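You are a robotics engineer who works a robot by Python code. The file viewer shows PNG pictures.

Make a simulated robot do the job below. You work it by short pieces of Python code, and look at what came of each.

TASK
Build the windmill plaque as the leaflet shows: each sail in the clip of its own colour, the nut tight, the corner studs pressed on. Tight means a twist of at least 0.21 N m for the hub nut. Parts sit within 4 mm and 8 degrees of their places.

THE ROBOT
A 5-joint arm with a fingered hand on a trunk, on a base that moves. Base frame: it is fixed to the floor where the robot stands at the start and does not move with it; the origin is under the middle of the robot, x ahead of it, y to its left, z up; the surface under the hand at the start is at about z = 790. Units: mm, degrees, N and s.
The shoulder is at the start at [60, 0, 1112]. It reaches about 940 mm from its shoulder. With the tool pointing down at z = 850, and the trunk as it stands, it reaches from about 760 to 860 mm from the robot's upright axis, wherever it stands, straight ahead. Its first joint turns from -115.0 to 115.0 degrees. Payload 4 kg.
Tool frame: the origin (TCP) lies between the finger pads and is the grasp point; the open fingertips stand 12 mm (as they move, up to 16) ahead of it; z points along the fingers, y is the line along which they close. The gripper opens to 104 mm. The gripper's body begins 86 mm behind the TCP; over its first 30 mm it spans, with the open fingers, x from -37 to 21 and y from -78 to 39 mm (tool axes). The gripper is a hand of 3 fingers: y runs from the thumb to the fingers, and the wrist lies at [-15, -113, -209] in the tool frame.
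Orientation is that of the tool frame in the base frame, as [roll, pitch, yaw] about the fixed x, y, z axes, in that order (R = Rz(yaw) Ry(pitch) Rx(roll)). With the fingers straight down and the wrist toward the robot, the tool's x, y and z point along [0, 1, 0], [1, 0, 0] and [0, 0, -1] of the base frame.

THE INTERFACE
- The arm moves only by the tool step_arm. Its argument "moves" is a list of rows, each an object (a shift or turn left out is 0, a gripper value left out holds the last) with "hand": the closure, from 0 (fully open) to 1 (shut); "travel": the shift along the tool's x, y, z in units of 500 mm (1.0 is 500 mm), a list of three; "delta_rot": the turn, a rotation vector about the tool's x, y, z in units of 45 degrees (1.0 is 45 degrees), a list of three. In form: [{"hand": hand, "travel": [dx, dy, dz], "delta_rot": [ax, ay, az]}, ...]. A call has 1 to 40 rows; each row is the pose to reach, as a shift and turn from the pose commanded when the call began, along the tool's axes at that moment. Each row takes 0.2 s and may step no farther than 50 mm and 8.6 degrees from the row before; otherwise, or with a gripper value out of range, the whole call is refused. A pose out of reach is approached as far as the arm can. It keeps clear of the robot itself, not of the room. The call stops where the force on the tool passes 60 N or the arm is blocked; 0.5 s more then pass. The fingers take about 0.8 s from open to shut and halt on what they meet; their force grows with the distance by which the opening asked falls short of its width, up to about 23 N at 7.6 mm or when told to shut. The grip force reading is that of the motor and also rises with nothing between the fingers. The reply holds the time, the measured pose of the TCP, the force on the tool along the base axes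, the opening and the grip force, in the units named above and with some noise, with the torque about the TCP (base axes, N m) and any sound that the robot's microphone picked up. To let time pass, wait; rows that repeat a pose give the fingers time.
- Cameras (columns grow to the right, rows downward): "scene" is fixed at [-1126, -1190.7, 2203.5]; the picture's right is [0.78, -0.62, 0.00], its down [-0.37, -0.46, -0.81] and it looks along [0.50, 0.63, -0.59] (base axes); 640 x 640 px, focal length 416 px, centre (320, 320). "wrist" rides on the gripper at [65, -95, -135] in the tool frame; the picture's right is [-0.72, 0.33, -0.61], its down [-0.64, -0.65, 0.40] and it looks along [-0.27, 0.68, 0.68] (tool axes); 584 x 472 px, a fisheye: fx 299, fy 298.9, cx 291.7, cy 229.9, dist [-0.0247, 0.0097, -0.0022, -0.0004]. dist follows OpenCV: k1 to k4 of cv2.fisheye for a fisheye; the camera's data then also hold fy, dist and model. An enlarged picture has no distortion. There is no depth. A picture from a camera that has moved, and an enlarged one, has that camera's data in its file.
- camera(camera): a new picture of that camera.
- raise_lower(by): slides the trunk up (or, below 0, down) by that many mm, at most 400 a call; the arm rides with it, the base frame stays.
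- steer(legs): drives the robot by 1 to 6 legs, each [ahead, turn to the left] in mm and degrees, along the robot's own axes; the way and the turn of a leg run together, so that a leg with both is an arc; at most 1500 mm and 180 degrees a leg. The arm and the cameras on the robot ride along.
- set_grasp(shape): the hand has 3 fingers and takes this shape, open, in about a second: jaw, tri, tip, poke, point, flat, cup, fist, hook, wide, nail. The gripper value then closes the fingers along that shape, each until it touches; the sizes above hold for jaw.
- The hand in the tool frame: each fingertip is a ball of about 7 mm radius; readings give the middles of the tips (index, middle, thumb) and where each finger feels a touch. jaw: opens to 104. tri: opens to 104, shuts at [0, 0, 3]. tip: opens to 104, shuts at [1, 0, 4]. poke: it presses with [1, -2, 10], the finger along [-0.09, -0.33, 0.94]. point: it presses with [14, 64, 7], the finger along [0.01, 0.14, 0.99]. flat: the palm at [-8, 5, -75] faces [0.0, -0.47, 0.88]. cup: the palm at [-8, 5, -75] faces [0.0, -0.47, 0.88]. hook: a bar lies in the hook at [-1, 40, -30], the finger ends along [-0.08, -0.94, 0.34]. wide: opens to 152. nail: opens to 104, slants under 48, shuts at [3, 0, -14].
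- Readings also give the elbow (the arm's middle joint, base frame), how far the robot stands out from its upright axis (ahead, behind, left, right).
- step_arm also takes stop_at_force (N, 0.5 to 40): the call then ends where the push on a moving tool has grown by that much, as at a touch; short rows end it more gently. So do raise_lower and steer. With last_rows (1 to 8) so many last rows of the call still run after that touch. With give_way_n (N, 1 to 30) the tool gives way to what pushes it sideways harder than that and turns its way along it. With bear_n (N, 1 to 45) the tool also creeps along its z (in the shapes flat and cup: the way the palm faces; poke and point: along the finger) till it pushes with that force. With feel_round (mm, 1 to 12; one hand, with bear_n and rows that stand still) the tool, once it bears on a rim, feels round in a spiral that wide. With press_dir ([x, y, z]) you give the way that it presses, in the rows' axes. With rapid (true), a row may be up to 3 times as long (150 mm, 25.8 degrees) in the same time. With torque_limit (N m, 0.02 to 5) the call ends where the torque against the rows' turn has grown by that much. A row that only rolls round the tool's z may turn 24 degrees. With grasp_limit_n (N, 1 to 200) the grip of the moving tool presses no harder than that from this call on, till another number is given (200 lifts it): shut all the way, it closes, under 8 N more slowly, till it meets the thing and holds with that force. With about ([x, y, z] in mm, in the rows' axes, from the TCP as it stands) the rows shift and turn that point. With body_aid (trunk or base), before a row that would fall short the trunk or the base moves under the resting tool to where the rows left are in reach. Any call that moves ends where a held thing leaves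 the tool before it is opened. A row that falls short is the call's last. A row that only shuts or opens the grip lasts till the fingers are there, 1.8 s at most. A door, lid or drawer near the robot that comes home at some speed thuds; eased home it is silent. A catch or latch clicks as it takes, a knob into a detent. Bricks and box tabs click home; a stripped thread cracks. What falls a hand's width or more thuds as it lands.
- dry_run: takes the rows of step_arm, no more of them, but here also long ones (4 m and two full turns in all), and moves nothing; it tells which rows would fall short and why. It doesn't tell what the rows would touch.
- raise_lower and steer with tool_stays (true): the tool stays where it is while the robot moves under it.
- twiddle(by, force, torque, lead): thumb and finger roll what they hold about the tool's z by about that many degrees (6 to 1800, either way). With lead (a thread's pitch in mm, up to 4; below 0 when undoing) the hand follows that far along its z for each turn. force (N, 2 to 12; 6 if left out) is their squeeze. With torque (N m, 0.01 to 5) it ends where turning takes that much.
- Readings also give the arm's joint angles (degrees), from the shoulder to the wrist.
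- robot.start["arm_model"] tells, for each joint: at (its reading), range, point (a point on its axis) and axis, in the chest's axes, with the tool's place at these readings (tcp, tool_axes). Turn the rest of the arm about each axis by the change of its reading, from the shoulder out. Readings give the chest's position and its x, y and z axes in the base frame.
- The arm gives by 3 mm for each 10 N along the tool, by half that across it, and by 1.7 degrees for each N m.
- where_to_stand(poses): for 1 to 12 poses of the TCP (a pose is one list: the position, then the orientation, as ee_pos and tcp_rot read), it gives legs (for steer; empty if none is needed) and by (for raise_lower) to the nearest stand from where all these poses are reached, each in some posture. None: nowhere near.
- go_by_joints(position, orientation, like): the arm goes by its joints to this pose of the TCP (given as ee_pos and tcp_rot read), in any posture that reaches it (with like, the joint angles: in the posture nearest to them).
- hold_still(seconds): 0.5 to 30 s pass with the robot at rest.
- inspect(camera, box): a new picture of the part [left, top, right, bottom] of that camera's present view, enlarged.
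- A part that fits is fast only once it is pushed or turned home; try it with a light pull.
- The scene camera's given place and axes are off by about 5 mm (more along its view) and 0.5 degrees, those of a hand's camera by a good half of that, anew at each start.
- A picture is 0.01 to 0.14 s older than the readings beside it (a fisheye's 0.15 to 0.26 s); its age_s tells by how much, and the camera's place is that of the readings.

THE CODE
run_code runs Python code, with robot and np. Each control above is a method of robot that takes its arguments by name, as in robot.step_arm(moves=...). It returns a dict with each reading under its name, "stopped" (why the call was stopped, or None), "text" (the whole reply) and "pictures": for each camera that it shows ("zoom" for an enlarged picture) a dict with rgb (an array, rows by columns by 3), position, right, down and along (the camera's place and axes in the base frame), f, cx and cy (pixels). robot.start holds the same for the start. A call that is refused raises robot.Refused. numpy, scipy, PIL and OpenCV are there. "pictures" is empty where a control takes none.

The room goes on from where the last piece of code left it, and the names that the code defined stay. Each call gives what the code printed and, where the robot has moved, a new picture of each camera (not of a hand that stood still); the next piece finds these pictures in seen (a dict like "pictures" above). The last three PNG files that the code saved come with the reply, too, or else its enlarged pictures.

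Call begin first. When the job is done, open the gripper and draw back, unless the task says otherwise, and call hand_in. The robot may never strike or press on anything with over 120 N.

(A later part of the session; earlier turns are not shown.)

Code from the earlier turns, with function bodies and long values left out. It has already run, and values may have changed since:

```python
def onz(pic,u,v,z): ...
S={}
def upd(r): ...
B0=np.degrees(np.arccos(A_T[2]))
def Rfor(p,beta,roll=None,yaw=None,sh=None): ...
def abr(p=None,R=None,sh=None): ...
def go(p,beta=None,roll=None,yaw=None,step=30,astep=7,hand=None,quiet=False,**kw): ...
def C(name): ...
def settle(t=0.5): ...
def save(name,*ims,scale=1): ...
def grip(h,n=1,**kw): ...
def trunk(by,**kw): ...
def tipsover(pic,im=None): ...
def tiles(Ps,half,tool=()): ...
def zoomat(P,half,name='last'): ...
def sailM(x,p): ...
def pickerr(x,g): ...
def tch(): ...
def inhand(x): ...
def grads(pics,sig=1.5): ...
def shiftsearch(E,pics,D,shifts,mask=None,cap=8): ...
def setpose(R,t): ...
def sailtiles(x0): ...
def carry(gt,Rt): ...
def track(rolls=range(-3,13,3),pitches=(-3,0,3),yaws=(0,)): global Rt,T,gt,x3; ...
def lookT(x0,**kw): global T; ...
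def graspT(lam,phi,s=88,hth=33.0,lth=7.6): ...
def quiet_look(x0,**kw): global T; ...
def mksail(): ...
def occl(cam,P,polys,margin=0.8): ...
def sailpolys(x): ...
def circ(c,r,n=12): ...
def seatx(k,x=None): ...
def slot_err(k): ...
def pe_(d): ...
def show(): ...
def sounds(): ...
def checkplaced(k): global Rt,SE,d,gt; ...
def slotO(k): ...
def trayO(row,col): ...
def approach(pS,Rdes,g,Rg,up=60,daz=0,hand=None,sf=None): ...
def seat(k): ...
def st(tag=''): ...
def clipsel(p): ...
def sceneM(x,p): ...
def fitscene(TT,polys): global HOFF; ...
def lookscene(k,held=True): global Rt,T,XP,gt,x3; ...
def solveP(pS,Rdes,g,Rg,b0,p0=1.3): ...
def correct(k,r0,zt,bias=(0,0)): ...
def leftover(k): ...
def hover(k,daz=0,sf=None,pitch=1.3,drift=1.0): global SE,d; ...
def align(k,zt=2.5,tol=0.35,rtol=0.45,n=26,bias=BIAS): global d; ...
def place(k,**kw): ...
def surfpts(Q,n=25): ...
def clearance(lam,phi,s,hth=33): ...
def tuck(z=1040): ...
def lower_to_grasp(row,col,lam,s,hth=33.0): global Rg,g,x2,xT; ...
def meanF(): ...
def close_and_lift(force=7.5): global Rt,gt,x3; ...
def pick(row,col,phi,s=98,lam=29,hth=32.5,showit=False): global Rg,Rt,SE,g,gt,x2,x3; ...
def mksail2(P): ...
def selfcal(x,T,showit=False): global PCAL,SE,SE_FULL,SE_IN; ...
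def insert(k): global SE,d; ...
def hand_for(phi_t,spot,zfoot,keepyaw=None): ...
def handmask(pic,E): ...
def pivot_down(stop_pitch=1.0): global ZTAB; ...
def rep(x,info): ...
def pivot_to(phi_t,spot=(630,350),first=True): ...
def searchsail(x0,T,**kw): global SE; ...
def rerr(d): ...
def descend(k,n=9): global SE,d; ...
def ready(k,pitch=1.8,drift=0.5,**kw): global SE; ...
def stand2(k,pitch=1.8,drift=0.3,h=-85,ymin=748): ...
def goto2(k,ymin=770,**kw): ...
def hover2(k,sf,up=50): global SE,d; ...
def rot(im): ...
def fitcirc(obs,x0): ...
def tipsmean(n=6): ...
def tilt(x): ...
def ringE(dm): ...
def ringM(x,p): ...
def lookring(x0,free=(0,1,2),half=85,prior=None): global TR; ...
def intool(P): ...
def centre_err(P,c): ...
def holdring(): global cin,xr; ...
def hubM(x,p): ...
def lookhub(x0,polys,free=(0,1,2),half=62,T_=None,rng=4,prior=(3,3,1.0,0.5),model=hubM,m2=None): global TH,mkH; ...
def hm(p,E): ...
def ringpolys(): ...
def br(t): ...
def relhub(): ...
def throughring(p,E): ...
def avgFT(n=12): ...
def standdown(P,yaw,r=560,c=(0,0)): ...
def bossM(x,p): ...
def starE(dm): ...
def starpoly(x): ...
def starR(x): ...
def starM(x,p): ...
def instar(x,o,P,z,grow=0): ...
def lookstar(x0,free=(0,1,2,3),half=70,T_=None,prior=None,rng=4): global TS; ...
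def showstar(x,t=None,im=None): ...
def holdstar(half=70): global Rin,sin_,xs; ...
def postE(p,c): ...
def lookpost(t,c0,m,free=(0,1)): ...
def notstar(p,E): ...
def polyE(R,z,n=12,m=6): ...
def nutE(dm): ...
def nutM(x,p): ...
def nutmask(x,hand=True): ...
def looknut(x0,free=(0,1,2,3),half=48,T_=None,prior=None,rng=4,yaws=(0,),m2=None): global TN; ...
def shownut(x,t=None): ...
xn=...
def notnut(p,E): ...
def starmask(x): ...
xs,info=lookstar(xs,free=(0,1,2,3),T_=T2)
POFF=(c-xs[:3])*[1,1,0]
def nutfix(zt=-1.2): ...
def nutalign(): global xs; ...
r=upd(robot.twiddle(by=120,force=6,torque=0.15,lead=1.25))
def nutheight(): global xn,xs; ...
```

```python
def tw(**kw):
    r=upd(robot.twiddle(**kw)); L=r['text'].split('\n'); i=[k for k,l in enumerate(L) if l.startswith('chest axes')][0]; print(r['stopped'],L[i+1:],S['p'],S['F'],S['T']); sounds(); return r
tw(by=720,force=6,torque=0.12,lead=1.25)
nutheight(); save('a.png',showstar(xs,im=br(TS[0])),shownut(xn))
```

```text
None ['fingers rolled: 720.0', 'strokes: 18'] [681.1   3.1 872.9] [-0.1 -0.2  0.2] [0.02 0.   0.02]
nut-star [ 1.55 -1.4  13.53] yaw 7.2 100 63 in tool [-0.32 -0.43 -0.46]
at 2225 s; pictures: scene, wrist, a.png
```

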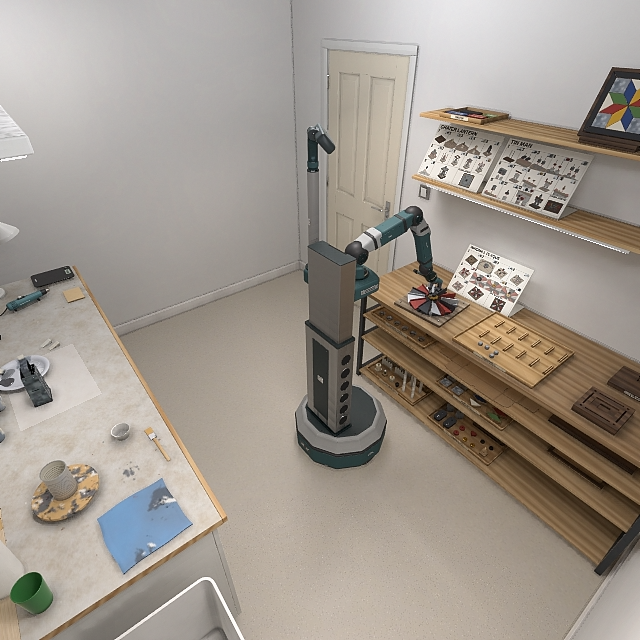

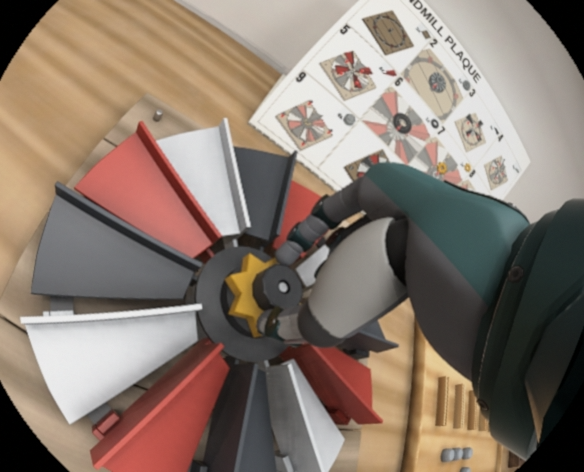

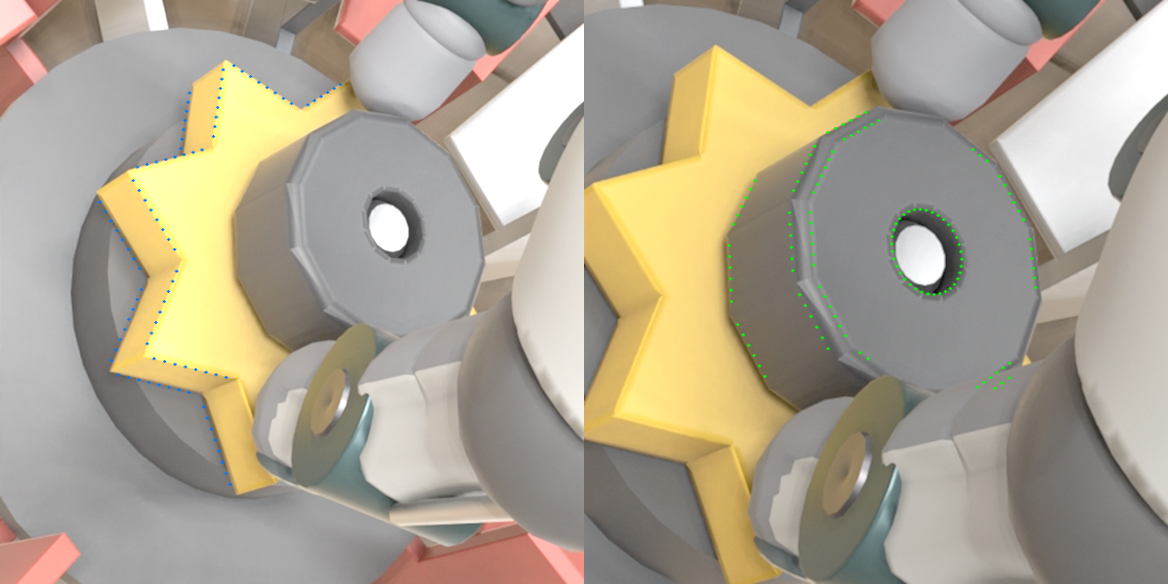

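```python
trunk(1.0); settle()
tw(by=300,force=6,torque=0.12,lead=1.25)
nutheight(); save('a.png',showstar(xs,im=br(TS[0])),shownut(xn))
```

```text
None ['fingers rolled: 302.0', 'strokes: 9'] [680.3   3.1 873.9] [-0.5  0.7 -0.4] [-0.01  0.03  0.02]
nut-star [ 1.57 -1.28 12.48] yaw 2.9 105 59 in tool [-0.69 -0.44  0.39]
at 2247 s; pictures: scene, wrist, a.png
```

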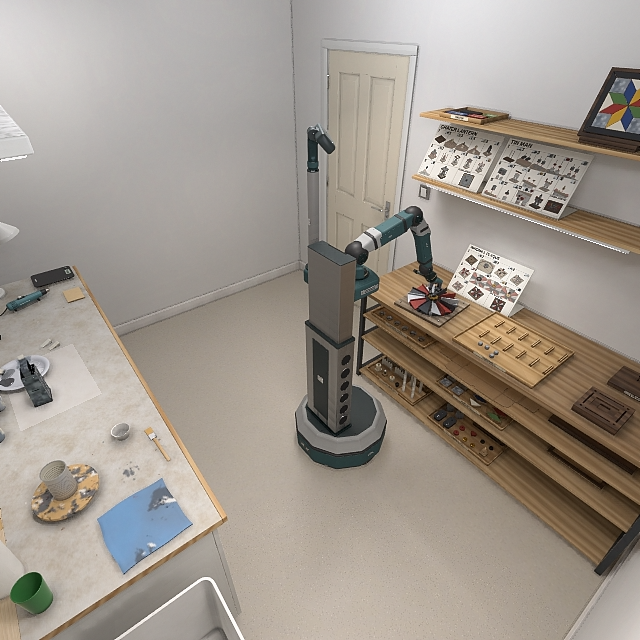

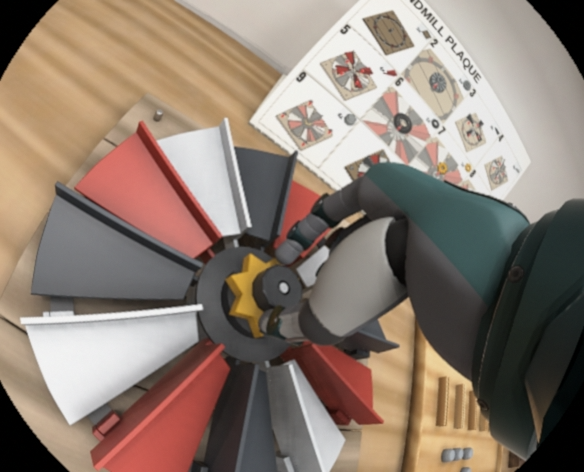

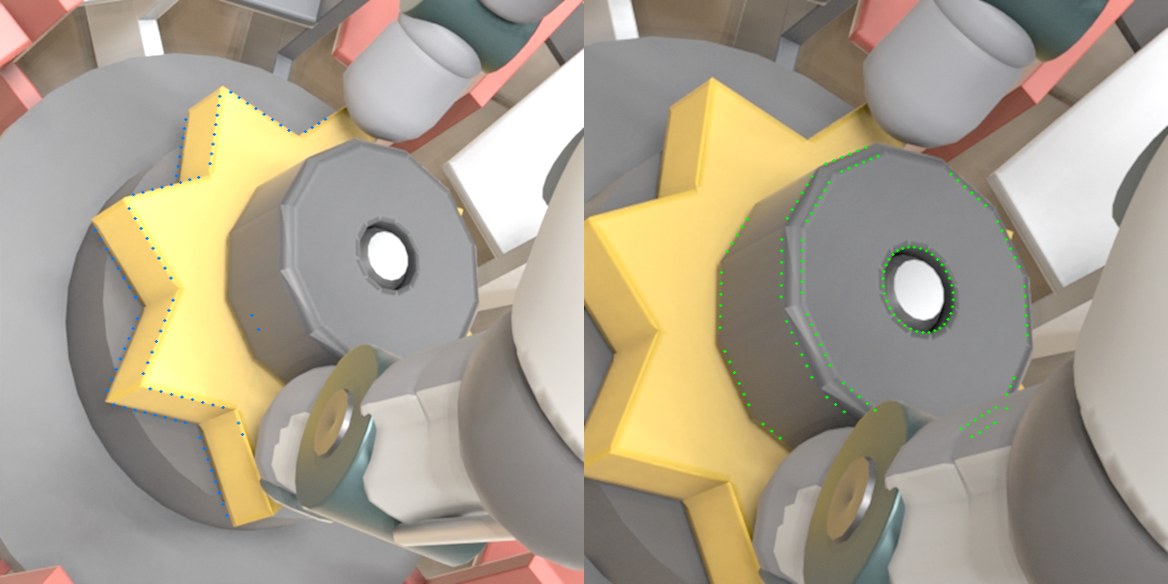

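```python
tw(by=300,force=6,torque=0.12,lead=1.25)
nutheight(); save('a.png',showstar(xs,im=br(TS[0])),shownut(xn))
```

```text
None ['fingers rolled: 298.0', 'strokes: 10'] [680.8   3.2 871.6] [-0.1  0.3 -0.2] [-0.02 -0.02  0.  ]
nut-star [ 1.36 -1.05 12.01] yaw 22.0 103 49 in tool [-0.3  -0.77 -0.39]
at 2270 s; pictures: scene, wrist, a.png
```

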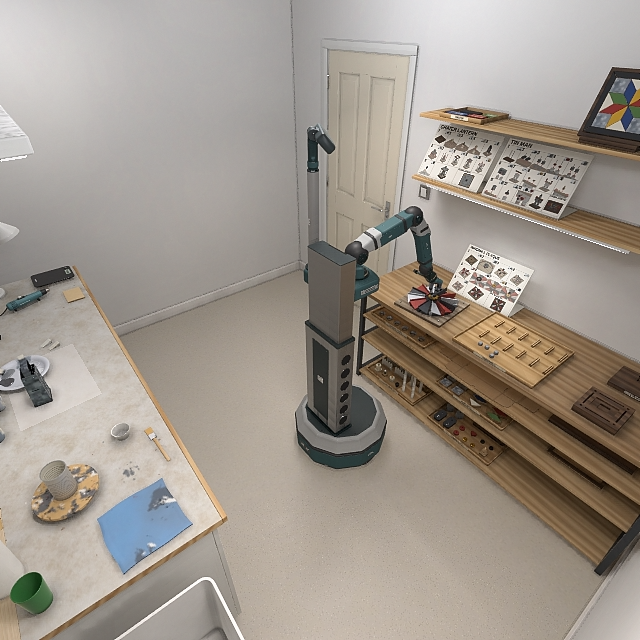

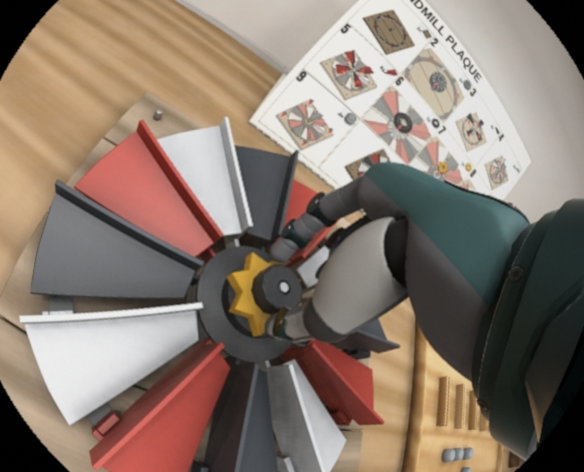

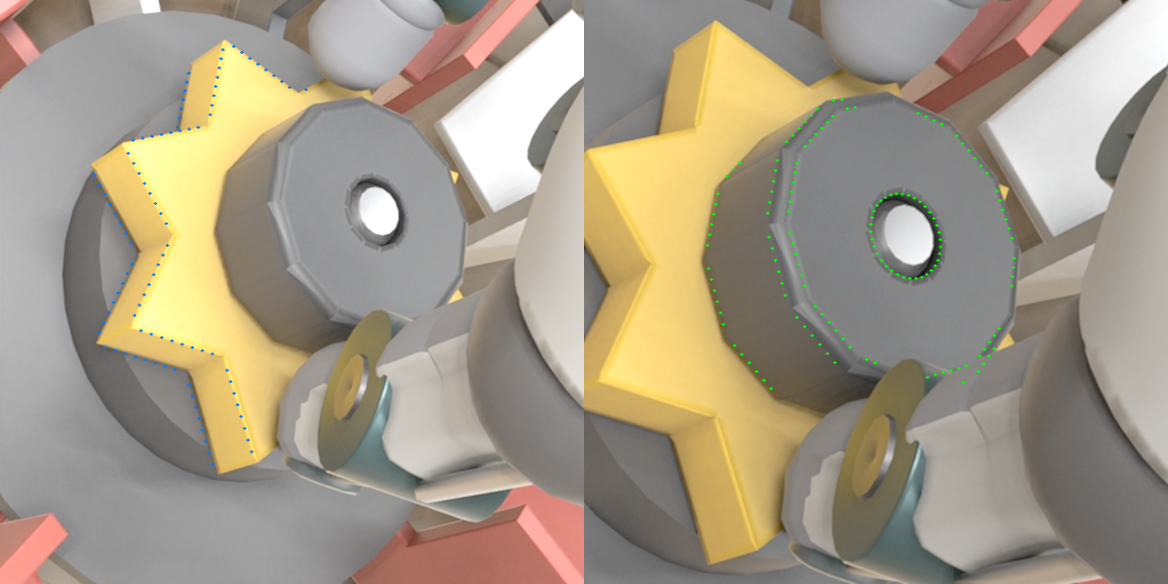

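```python
trunk(0.5); settle()
tw(by=20,force=6,torque=0.12); nutheight()
tw(by=20,force=9,torque=0.16); nutheight()
save('a.png',showstar(xs,im=br(TS[0])),shownut(xn))
```

```text
None ['fingers rolled: 18.0', 'strokes: 3'] [680.8   3.2 872.9] [-0.5 -0.7  0. ] [0.02 0.03 0.04]
nut-star [ 0.25 -0.17 13.35] yaw 21.3 110 56 in tool [-0.36 -0.59  0.5 ]
None ['fingers rolled: 19.0', 'strokes: 3'] [680.8   3.2 872.9] [ 0.8  0.2 -0.2] [ 0.01 -0.01  0.01]
nut-star [ 1.23 -1.12 11.9 ] yaw 20.2 98 56 in tool [-0.42 -0.48  0.75]
at 2289 s; pictures: scene, wrist, a.png
```

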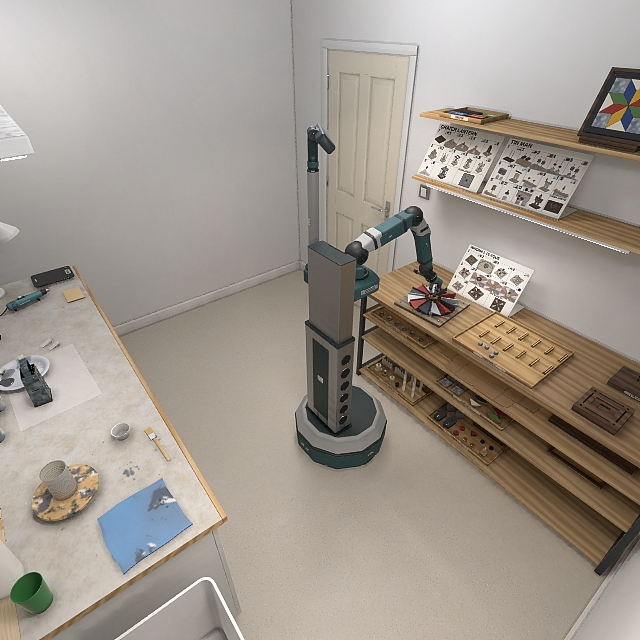

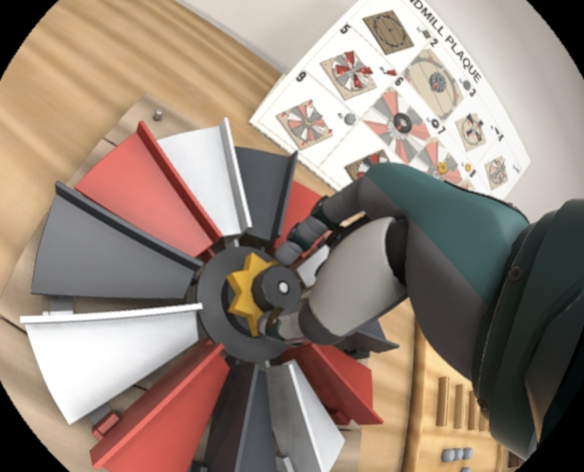

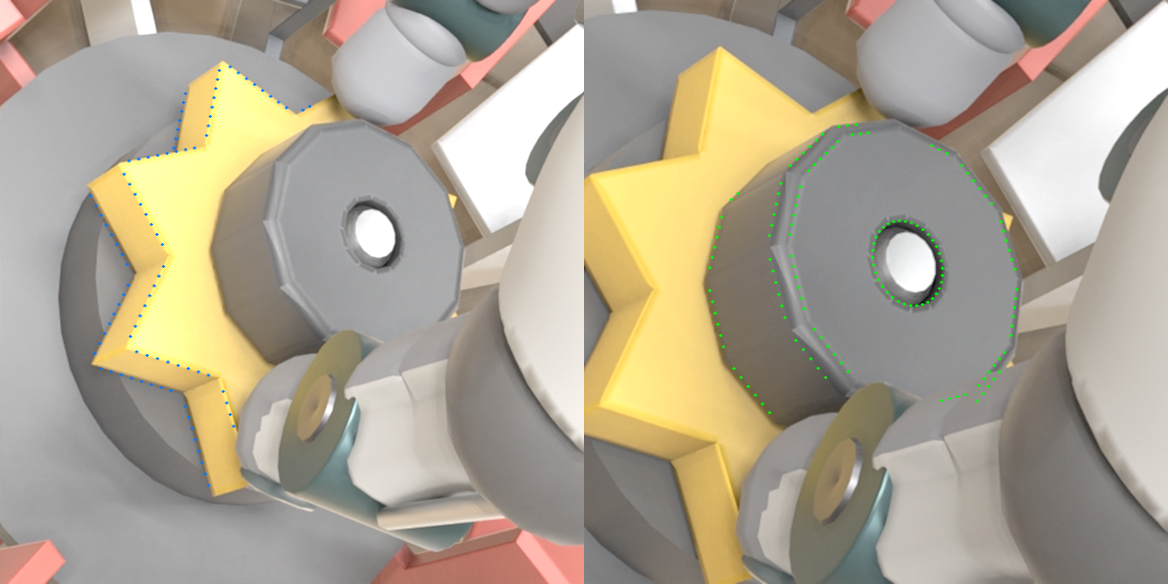

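```python
tw(by=90,force=12,torque=0.26,lead=1.25); st(); nutheight()
save('a.png',showstar(xs,im=br(TS[0])),shownut(xn))
```

```text
it turns too hard, or the strokes slip, at about 0.03 N m ['fingers rolled: 72.0', 'strokes: 2', 'stopped: it turns too hard, or the strokes slip, at about 0.03 N m'] [682.2   7.4 872.7] [ 1.3  0.8 -0.1] [-0.01 -0.01 -0.02]
 t 2326.3 p [682.2   7.4 872.7] abr [-8.83 36.83  2.72 -0.09] F [ 1.3  0.8 -0.1] T [-0.01 -0.01 -0.02] w 49.3 gf 0.0 q [  8.5  63.   98.9 -18.8  -2.8] base [49.1 81.4 -0.6] cz 1287.6 STOP: it turns too hard, or the strokes slip, at about 0.03 N m
nut-star [ 0.53 -0.61 13.34] yaw 19.7 108 49 in tool [-5.1  -1.73  0.78]
at 2326 s; pictures: scene, wrist, a.png
```

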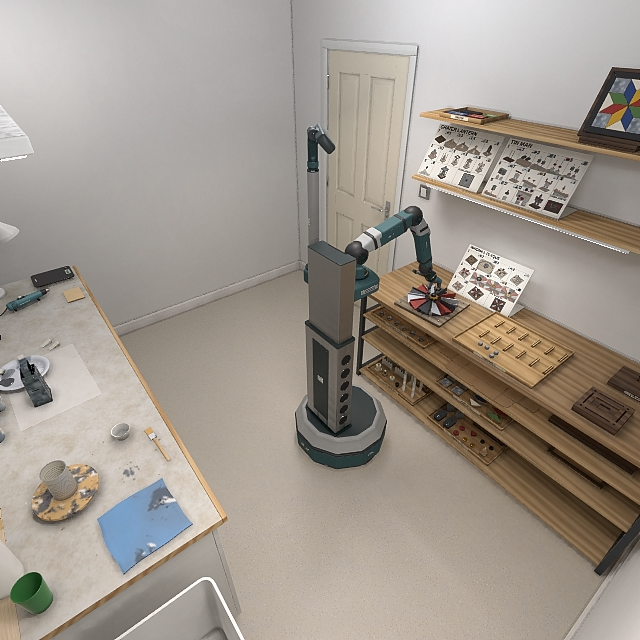

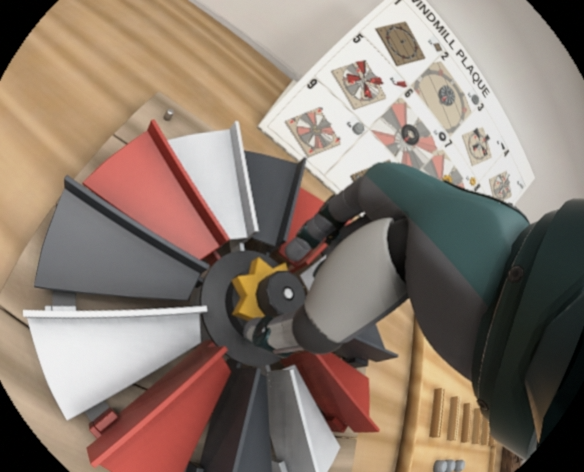

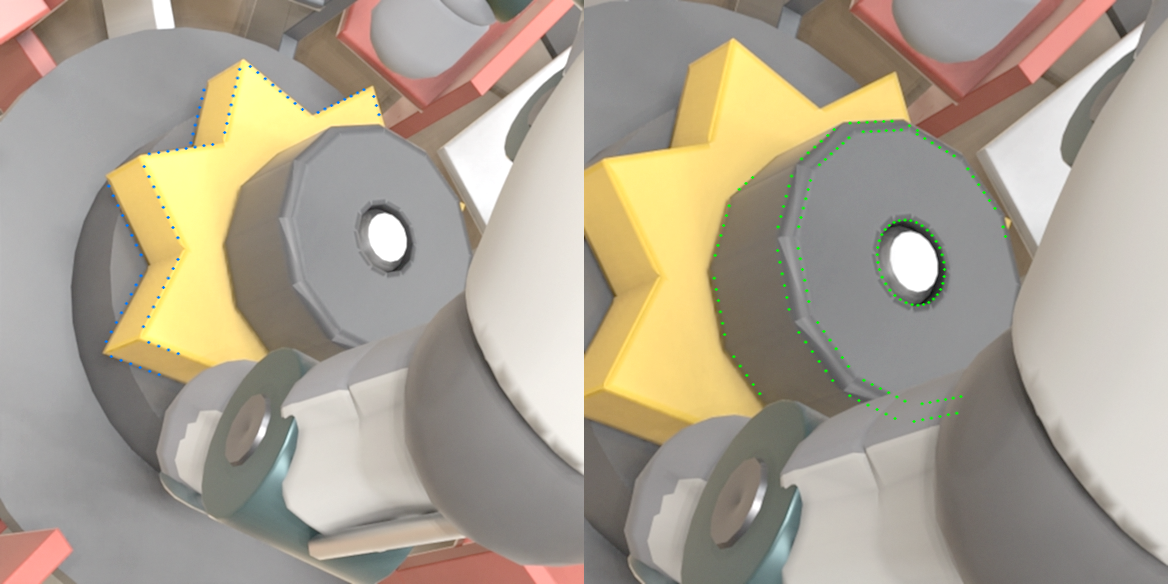

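```python
def nutcentre():
    nutheight(); return xs[:3]+POFF+[0,0,13.4]
def seatpinch(roll,zoff=-0.1,tol=0.6):
    for i in range(5):
        N=nutcentre(); R=Rfor(N,B0,roll); p=N+[0,0,zoff-3]-R@[0.2,-0.3,3]
        if np.linalg.norm(p-S['p'])<tol+0.2 and abs(abr()[2]-roll)<1: break
        go(p,B0,roll,quiet=True,stop_at_force=4); settle()
    print('seated',S['p']-p,np.array(abr()))
grip(0.6,2,grasp_limit_n=200); seatpinch(7); tch()
F0,T0=avgFT(8); print('free',F0,T0)
grip(1.0,1,grasp_limit_n=200); grip(1.0,3); settle(); tch()
F1,T1=avgFT(6); print('gripped',F1-F0,T1-T0); nutheight()
save('a.png',showstar(xs,im=br(TS[0])),shownut(xn))
```

```text
nut-star [ 1.02 -0.87 12.07] yaw 19.7 90 38 in tool [-4.98 -1.55  0.73]
nut-star [ 0.78 -0.4  11.99] yaw 19.6 90 52 in tool [-0.18 -0.8  -1.17]
nut-star [ 1.79 -1.12 10.34] yaw 19.6 131 56 in tool [-0.11  1.82  3.24]
seated [-0.64 -0.37  0.27] [-9.11 36.91  7.38  0.02]
  tips [[-0.3, 27.1, 4.8], [-8.8, -4.2, -47.2], [0.0, -28.1, 3.4]] touch None w 42.7 gf 0.0 F ['mean force: [0.39, 0.1, 0.05]']
free [-0.02 -0.02 -0.04] [-0.01 -0.01  0.  ]
  tips [[1.7, 19.4, 3.9], [-9.0, -2.7, -58.2], [-0.3, -19.3, 1.8]] touch [[0.8, 15.0, 4.6], None, [-0.1, -14.0, 3.2]] w 23.3 gf 22.9 F ['mean force: [1.33, 1.9, 0.15]']
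gripped [2.23 6.05 2.43] [0.04 0.01 0.02]
nut-star [ 0.35  0.36 14.6 ] yaw 17.6 20 17 in tool [-2.28 -6.03 -1.52]
at 2340 s; pictures: scene, wrist, a.png
```

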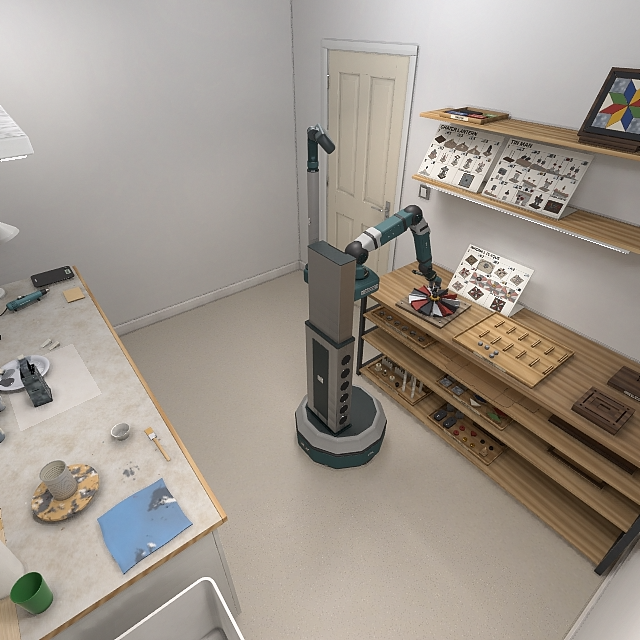

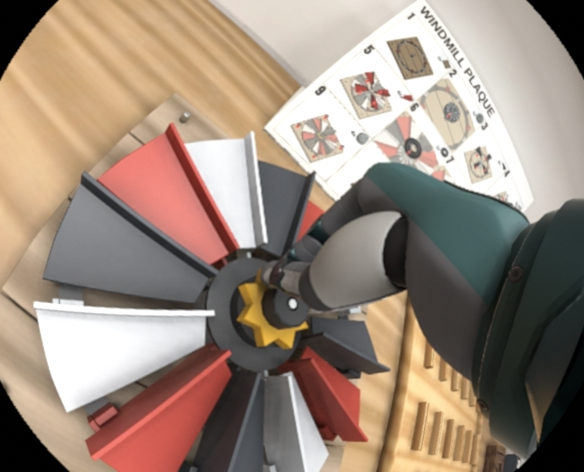

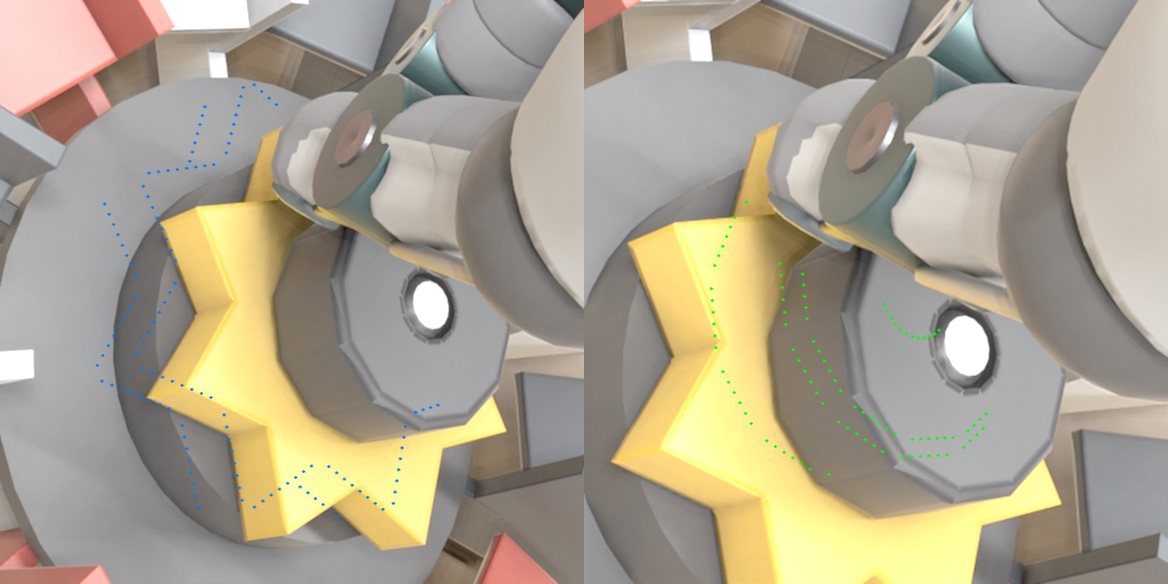

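```python
settle(); st(); tch()
trunk(30,stop_at_force=6); settle(); st(); grip(0.6,2,grasp_limit_n=10)
go([700,-20,905],B0,0,quiet=True); settle()
t=zoomat([680,0,860],60); save('a.png',br(t))
```

```text
t 2340.9 p [679.7   4.8 877.3] abr [-8.85 37.04  7.36 -0.22] F [6.7 6.4 1.5] T [ 0.07 -0.02  0.04] w 0.2 gf 23.4 q [  8.5  62.2  99.8 -19.2  -7.4] base [49.1 81.4 -0.6] cz 1287.5  
  tips [[0.8, 7.7, 3.9], [-8.8, -2.8, -57.7], [7.6, 3.5, 0.7]] touch None w 0.2 gf 23.4 F ['mean force: [5.71, 6.42, 0.99]']
trunk t 2341.6 p [681.6   5.2 877.4] abr [-8.8  37.33  7.34 -0.07] F [ 2.8  3.1 -0.5] T [-0.01  0.02  0.03] w 0.2 gf 22.9 q [  8.4  62.2  99.7 -19.2  -7.4] base [49.  81.4 -0.6] cz 1287.9 STOP: the held thing left the tool; the commanded pose is now the measured one
 t 2342.1 p [681.6   5.1 877.4] abr [-8.82 37.33  7.35 -0.06] F [1.9 4.5 0.4] T [0.   0.02 0.03] w 0.2 gf 23.1 q [  8.4  62.2  99.7 -19.2  -7.4] base [49.1 81.4 -0.6] cz 1287.9
at 2346 s; pictures: scene, wrist, a.png
```

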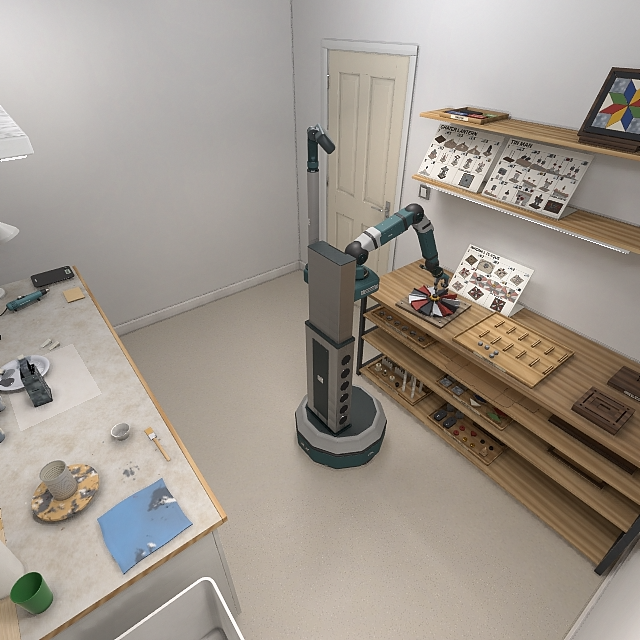

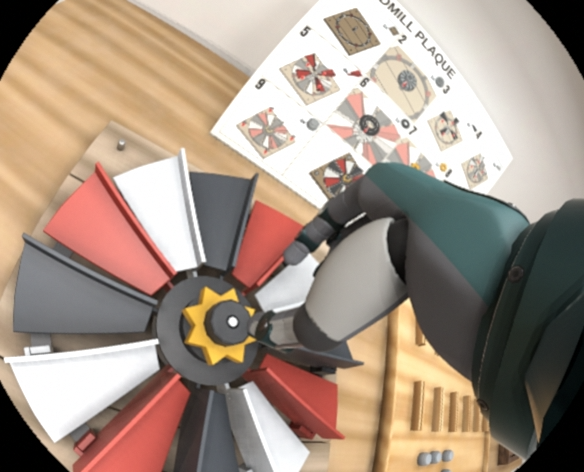

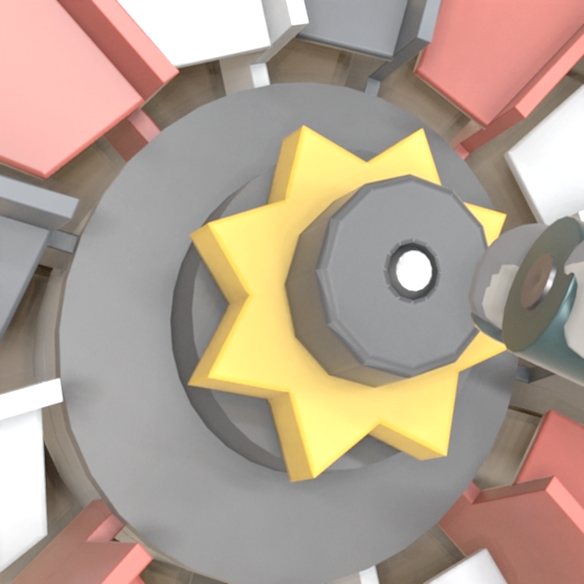

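```python
N=onz(t,413,270,873.2); print(N)
xn[:3]=N; xs[:3]=N-POFF-[0,0,13.4]; xs[3]=4.3
T2=tiles([xs[:3]-[0,0,3]],55); xs,info=lookstar(xs,free=(0,1,2,3),T_=T2,rng=3); print(xs[:4],info)
nutheight()
pic=C('full'); print('FL peg',onz(pic,121.5,144.5,823))
save('a.png',showstar(xs,im=br(TS[0])),shownut(xn))
```

```text
[678.22  -9.31 873.2 ]
[677.98  -9.29 859.75   1.33] {'n': 112, 'inl': 0.32, 'med': 0.38}
nut-star [ 0.37 -0.43 12.63] yaw 19.7 156 112 in tool [  7.12 -24.54  32.21]
FL peg [793.29 129.16 823.  ]
at 2346 s; pictures: a.png
```

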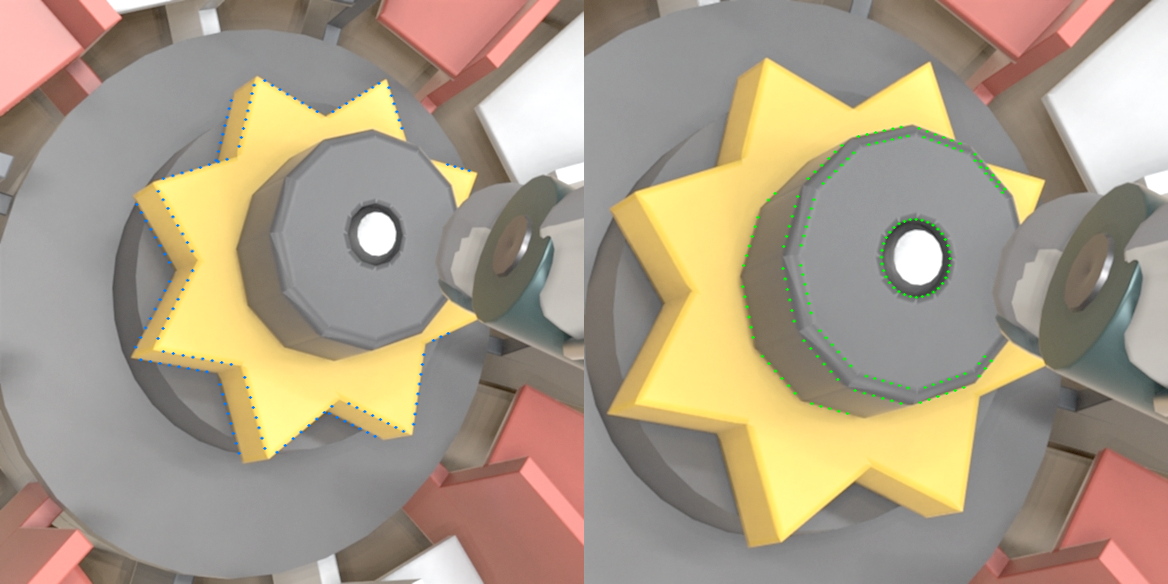

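```python
POFF=np.array([0.37,-0.43,0]); upd(robot.set_grasp(shape='jaw')); grip(0.6,3); print(S['w'],S['r']['fingertips'])
CJ=np.array([-2.4,0.0,3])
def seatjaw(roll,zc=-3.0,tol=0.7,n=5):
    for i in range(n):
        N=nutcentre(); R=Rfor(N,B0+0.5,roll); p=N+[0,0,zc]-R@CJ
        if np.linalg.norm((p-S['p'])[:2])<tol and abs(p[2]-S['p'][2])<0.9 and abs(abr()[2]-roll)<1: break
        go(p,B0+0.5,roll,quiet=True,stop_at_force=4); settle()
    print('seated',S['p']-p,np.array(abr()))
seatjaw(6,zc=17,n=2); trunk(-20,stop_at_force=3); settle(); seatjaw(6); tch()
F0,T0=avgFT(8); print('free',F0,T0)
save('a.png',tipsover(TS[0],showstar(xs,im=br(TS[0]))),shownut(xn))
```

```text
41.7 [[5.7, 27.4, 3.4], [-11.6, 28.7, 3.6], [-0.2, -27.2, 3.2]]
nut-star [ 0.28 -0.44 12.88] yaw 19.7 156 112 in tool [  7.39 -24.32  31.85]
nut-star [ 1.35 -1.2  11.65] yaw 19.7 108 73 in tool [-2.65  0.81 21.17]
seated [ 0.14  0.68 -0.63] [-9.99 37.64  5.74 -0.03]
nut-star [ 0.57 -0.72 13.14] yaw 19.8 105 49 in tool [-3.75  0.24  1.22]
nut-star [ 0.17 -0.18 13.17] yaw 19.9 105 52 in tool [-2.89  0.72  0.06]
nut-star [ 0.57 -0.71 13.12] yaw 19.6 105 52 in tool [-2.61 -0.13  0.95]
seated [ 0.35 -0.22  0.67] [-10.17  37.25   5.83  -0.01]
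  tips [[5.7, 27.4, 3.4], [-11.6, 28.7, 3.6], [-0.2, -27.2, 3.2]] touch None w 41.8 gf 0.0 F ['mean force: [0.33, -0.27, 0.06]']
free [-0.1   0.12 -0.02] [-0.01 -0.   -0.01]
at 2359 s; pictures: scene, wrist, a.png
```

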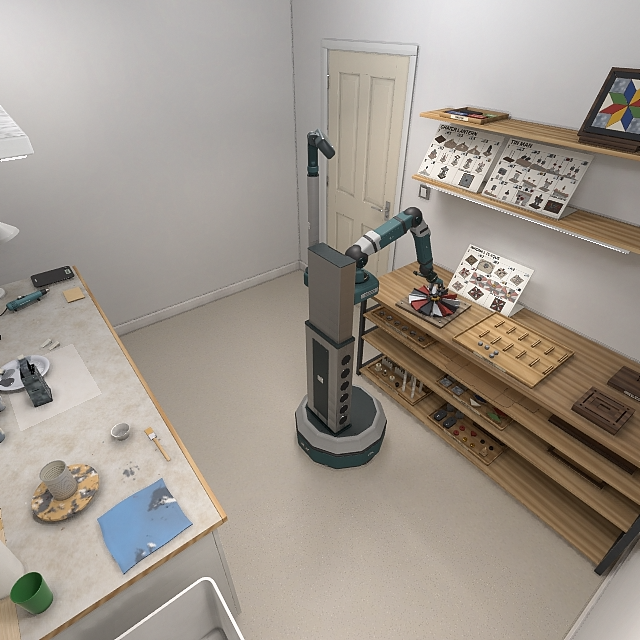

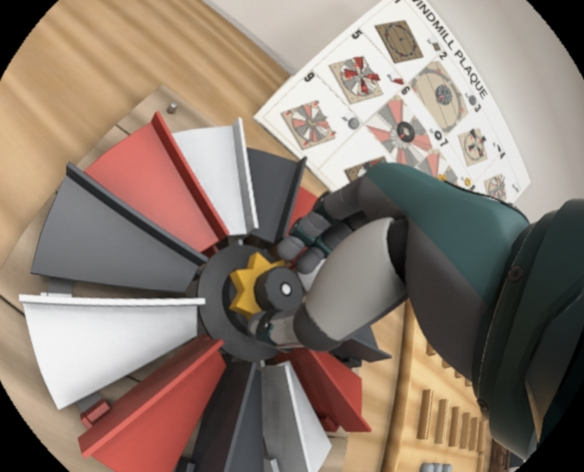

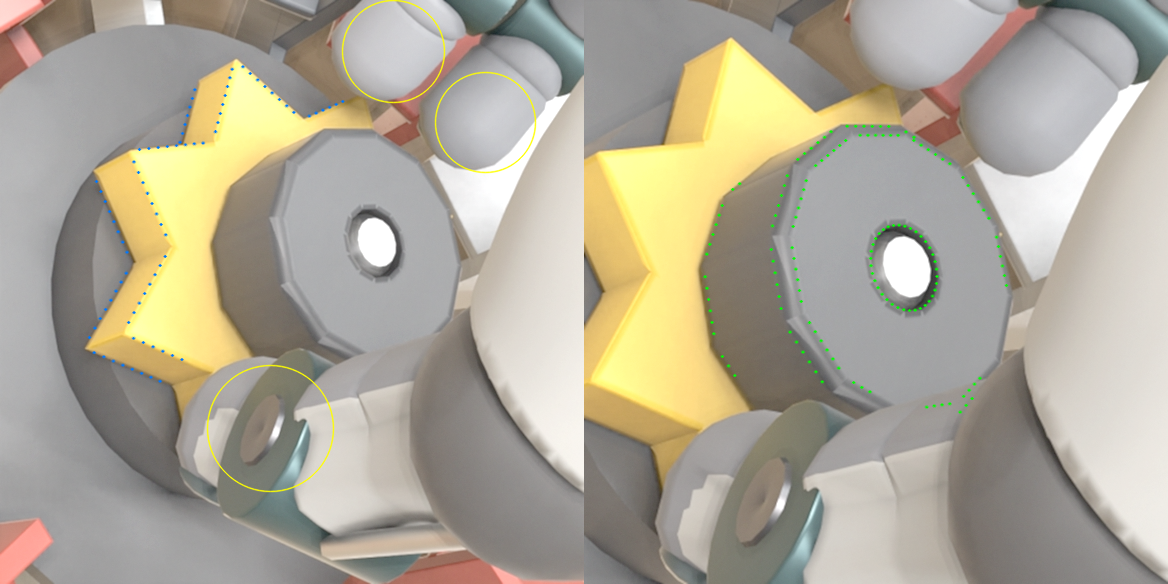

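```python
trunk(-1.3,stop_at_force=3); settle(); tch()
grip(1.0,1,grasp_limit_n=12); grip(1.0,3); settle(); tch()
F1,T1=avgFT(4); print('gripped',F1-F0,T1-T0); tch(); nutheight()
save('a.png',tipsover(TS[0],showstar(xs,im=br(TS[0]))),shownut(xn))
```

```text
tips [[5.7, 27.4, 3.4], [-11.6, 28.7, 3.6], [-0.2, -27.2, 3.2]] touch None w 41.8 gf 0.0 F ['mean force: [-0.17, 0.13, -0.16]']
  tips [[7.5, 16.2, 3.2], [-11.2, 17.4, 4.1], [1.3, -21.9, 2.3]] touch [[6.2, 11.9, 4.3], [-8.4, 11.6, 3.5], [-1.9, -17.2, 2.8]] w 23.5 gf 11.4 F ['mean force: [1.62, 0.35, -0.18]']
gripped [ 1.54  0.57 -0.05] [ 0.02 -0.02 -0.04]
  tips [[7.5, 16.2, 3.2], [-11.2, 17.4, 4.1], [1.3, -21.9, 2.3]] touch [[5.4, 12.2, 3.7], [-9.8, 12.1, 4.2], [-2.2, -15.9, 3.5]] w 22.5 gf 12.3 F ['mean force: [1.4, 0.96, 0.18]']
nut-star [ 0.38 -0.17 12.84] yaw 19.9 55 52 in tool [-2.21 -1.02 -1.6 ]
at 2365 s; pictures: scene, wrist, a.png
```

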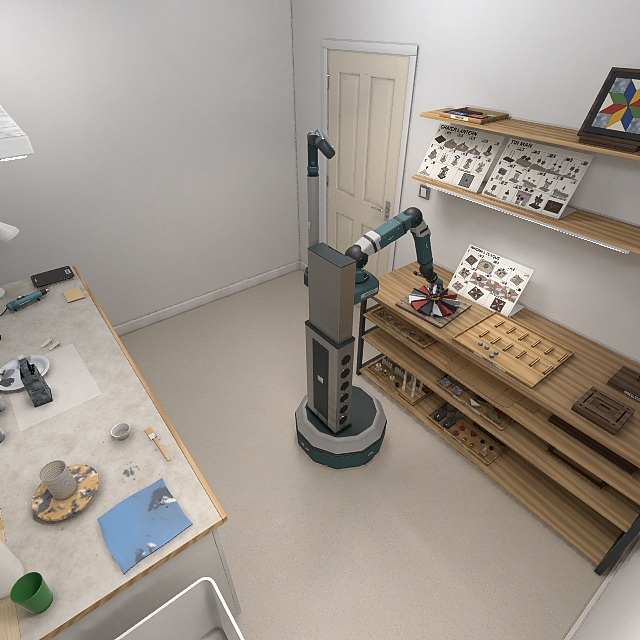

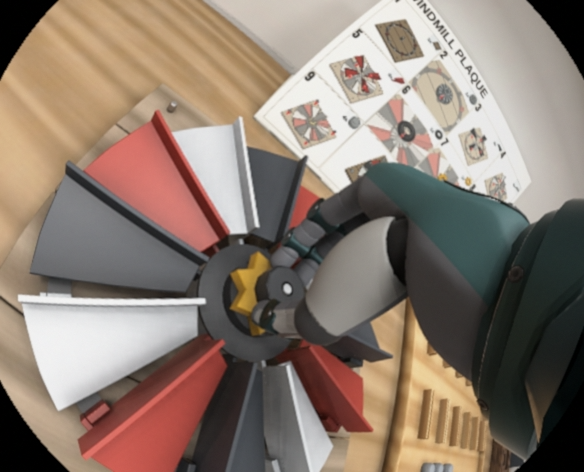

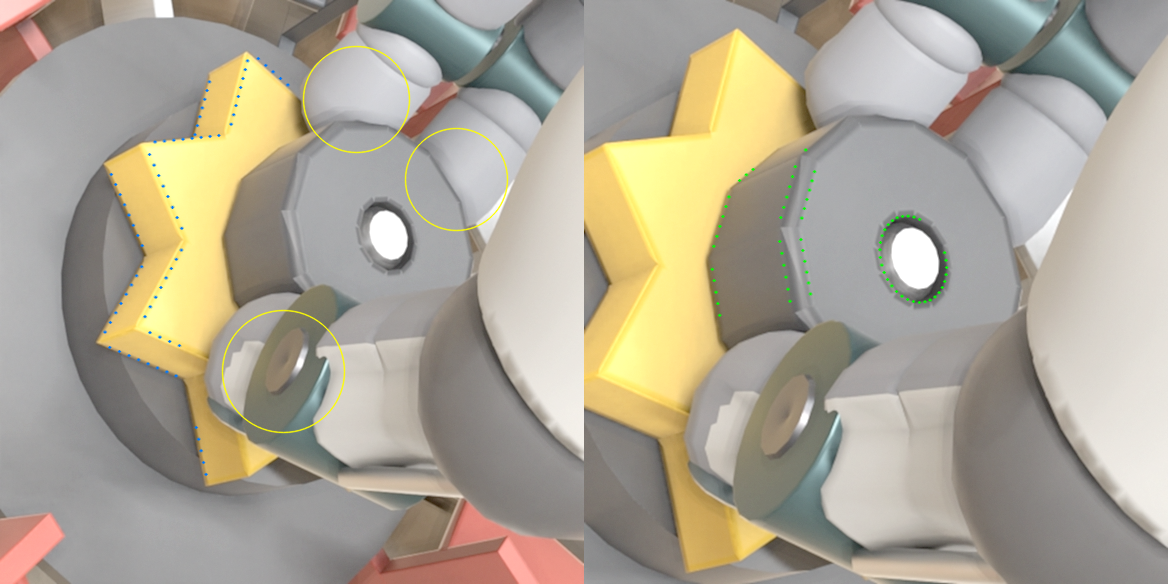

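```python
CG=np.array([-2.3,-1.0,3.0])
def rollstep(dr,fcomp=None):
    az,b,r,_=abr(); c=S['p']+S['R']@CG
    R0=Rfor(S['p'],b,r); R1=Rfor(S['p'],b,r+dr); dp=R0@CG-R1@CG
    if fcomp is not None: dp=dp+np.clip(fcomp*0.22,-0.8,0.8)
    go(S['p']+dp,b,r+dr,quiet=True,astep=1.5); sounds()
def nuttorque(n=4):
    F,Tq=avgFT(n); F=F-F0; Tq=Tq-T0; rr=S['R']@CG/1000; return F,Tq-np.cross(rr,F)
F=F1-F0
for i in range(4):
    rollstep(-3,F); F,Tq=nuttorque(); print('roll %.1f'%abr()[2],'F',F,'T',np.round(Tq,3),S['r']['fingertips'])
    if Tq[2]>0.25 or np.linalg.norm(F)>7: break
nutheight(); print(xs[:4])
save('a.png',tipsover(TS[0],showstar(xs,im=br(TS[0]))),shownut(xn))
```

```text
roll 2.7 F [0.67 1.21 0.18] T [0. 0. 0.] [[6.4, 15.8, 4.0], [-11.0, 16.1, 3.7], [0.6, -20.9, 2.7]]
roll -0.1 F [ 0.44 -0.36  0.02] T [-0.02  0.01  0.04] [[6.0, 15.1, 3.9], [-11.2, 16.7, 4.2], [0.1, -21.6, 2.0]]
roll -3.4 F [1.81 1.48 0.05] T [-0.02 -0.02  0.08] [[6.0, 15.1, 3.9], [-11.2, 16.7, 4.2], [-0.3, -20.8, 2.2]]
roll -6.4 F [ 1.86  1.08 -0.  ] T [-0.03 -0.    0.1 ] [[6.0, 15.1, 3.9], [-11.3, 16.6, 2.5], [-0.3, -20.8, 2.2]]
nut-star [ 0.27 -0.45 13.49] yaw 19.2 52 42 in tool [-3.42 -0.94 -1.53]
[679.17  -8.3  858.93   1.33]
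at 2377 s; pictures: scene, wrist, a.png
```

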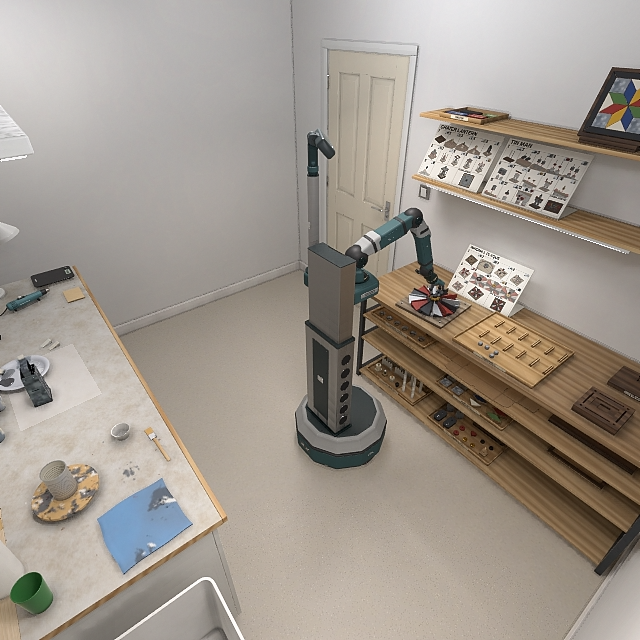

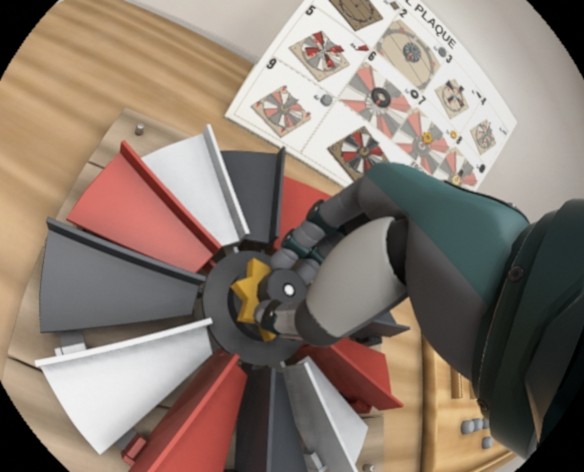

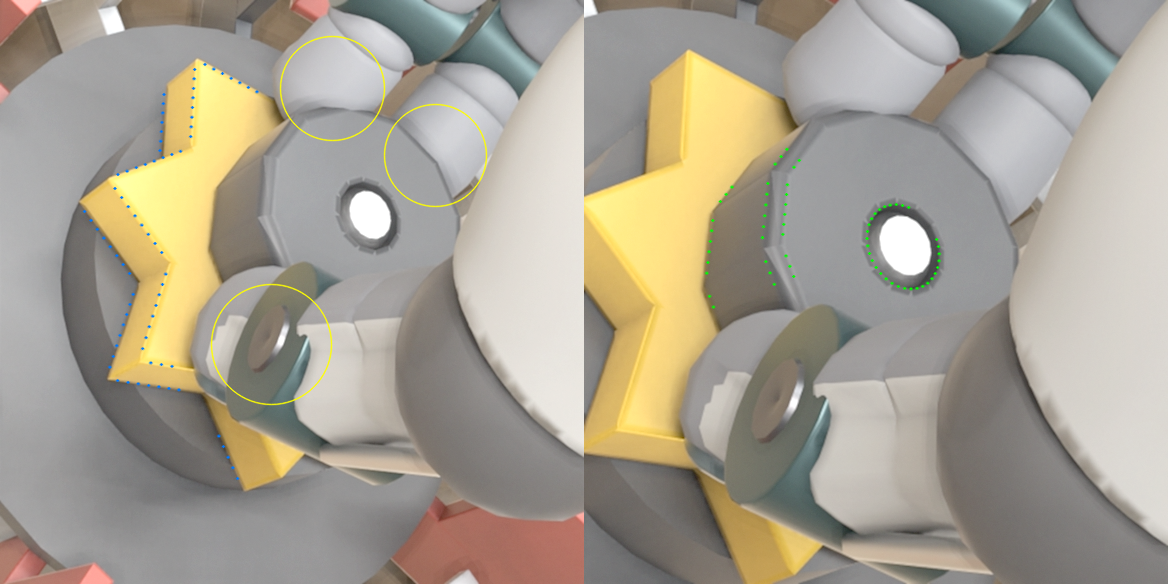

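```python
grip(1.0,3,grasp_limit_n=16); F,Tq=nuttorque(); print('F',F,'T',np.round(Tq,3)); tch()
for i in range(4):
    rollstep(-3,F); F,Tq=nuttorque(); print('roll %.1f'%abr()[2],'F',F,'T',np.round(Tq,3),S['r']['fingertips'],S['r'].get('touch'),S['r']['gripper_force'])
    if Tq[2]>0.245 or np.linalg.norm(F)>7: break
nutheight(); print(xs[:4])
save('a.png',tipsover(TS[0],showstar(xs,im=br(TS[0]))),shownut(xn))
```

```text
F [2.15 0.84 0.18] T [-0.01 -0.    0.08]
  tips [[5.7, 14.9, 2.8], [-11.3, 16.6, 2.5], [-0.1, -19.4, 2.1]] touch [[4.7, 10.9, 3.3], [-10.3, 12.3, 4.0], [-0.7, -15.5, 1.8]] w 22.4 gf 16.3 F ['mean force: [1.09, 0.42, 0.3]']
roll -9.1 F [0.76 0.89 0.34] T [-0.05  0.01  0.13] [[5.5, 14.0, 2.9], [-11.3, 16.6, 2.5], [0.2, -20.2, 2.9]] [[5.0, 9.9, 3.6], [-10.6, 12.1, 4.2], [-1.0, -15.3, 2.0]] 16.2
roll -11.9 F [1.57 2.   0.29] T [-0.1  -0.07  0.17] [[5.5, 14.0, 2.9], [-11.3, 16.6, 2.5], [-0.4, -20.3, 1.6]] [[4.6, 10.5, 3.4], [-11.4, 12.6, 5.9], [-1.3, -14.8, 1.5]] 16.4
roll -15.4 F [ 0.21 -1.93  0.03] T [-0.06 -0.04  0.12] [[4.7, 14.3, 3.4], [-9.9, 16.6, 2.9], [0.0, -19.5, 2.3]] [[3.2, 9.5, 2.9], [-10.5, 12.8, 4.2], [-0.9, -14.9, 2.1]] 16.5
roll -17.8 F [1.15 1.51 1.4 ] T [-0.14 -0.08  0.21] [[5.8, 13.7, 4.0], [-10.6, 16.3, 3.0], [0.0, -19.5, 2.3]] [[3.6, 9.2, 2.7], [-12.5, 13.5, 7.3], [-0.1, -15.1, 1.6]] 15.9
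nut-star [-0.18 -0.14 13.71] yaw 17.7 50 45 in tool [-4.22 -1.84 -1.75]
[679.04  -8.69 859.27   1.33]
at 2391 s; pictures: scene, wrist, a.png
```

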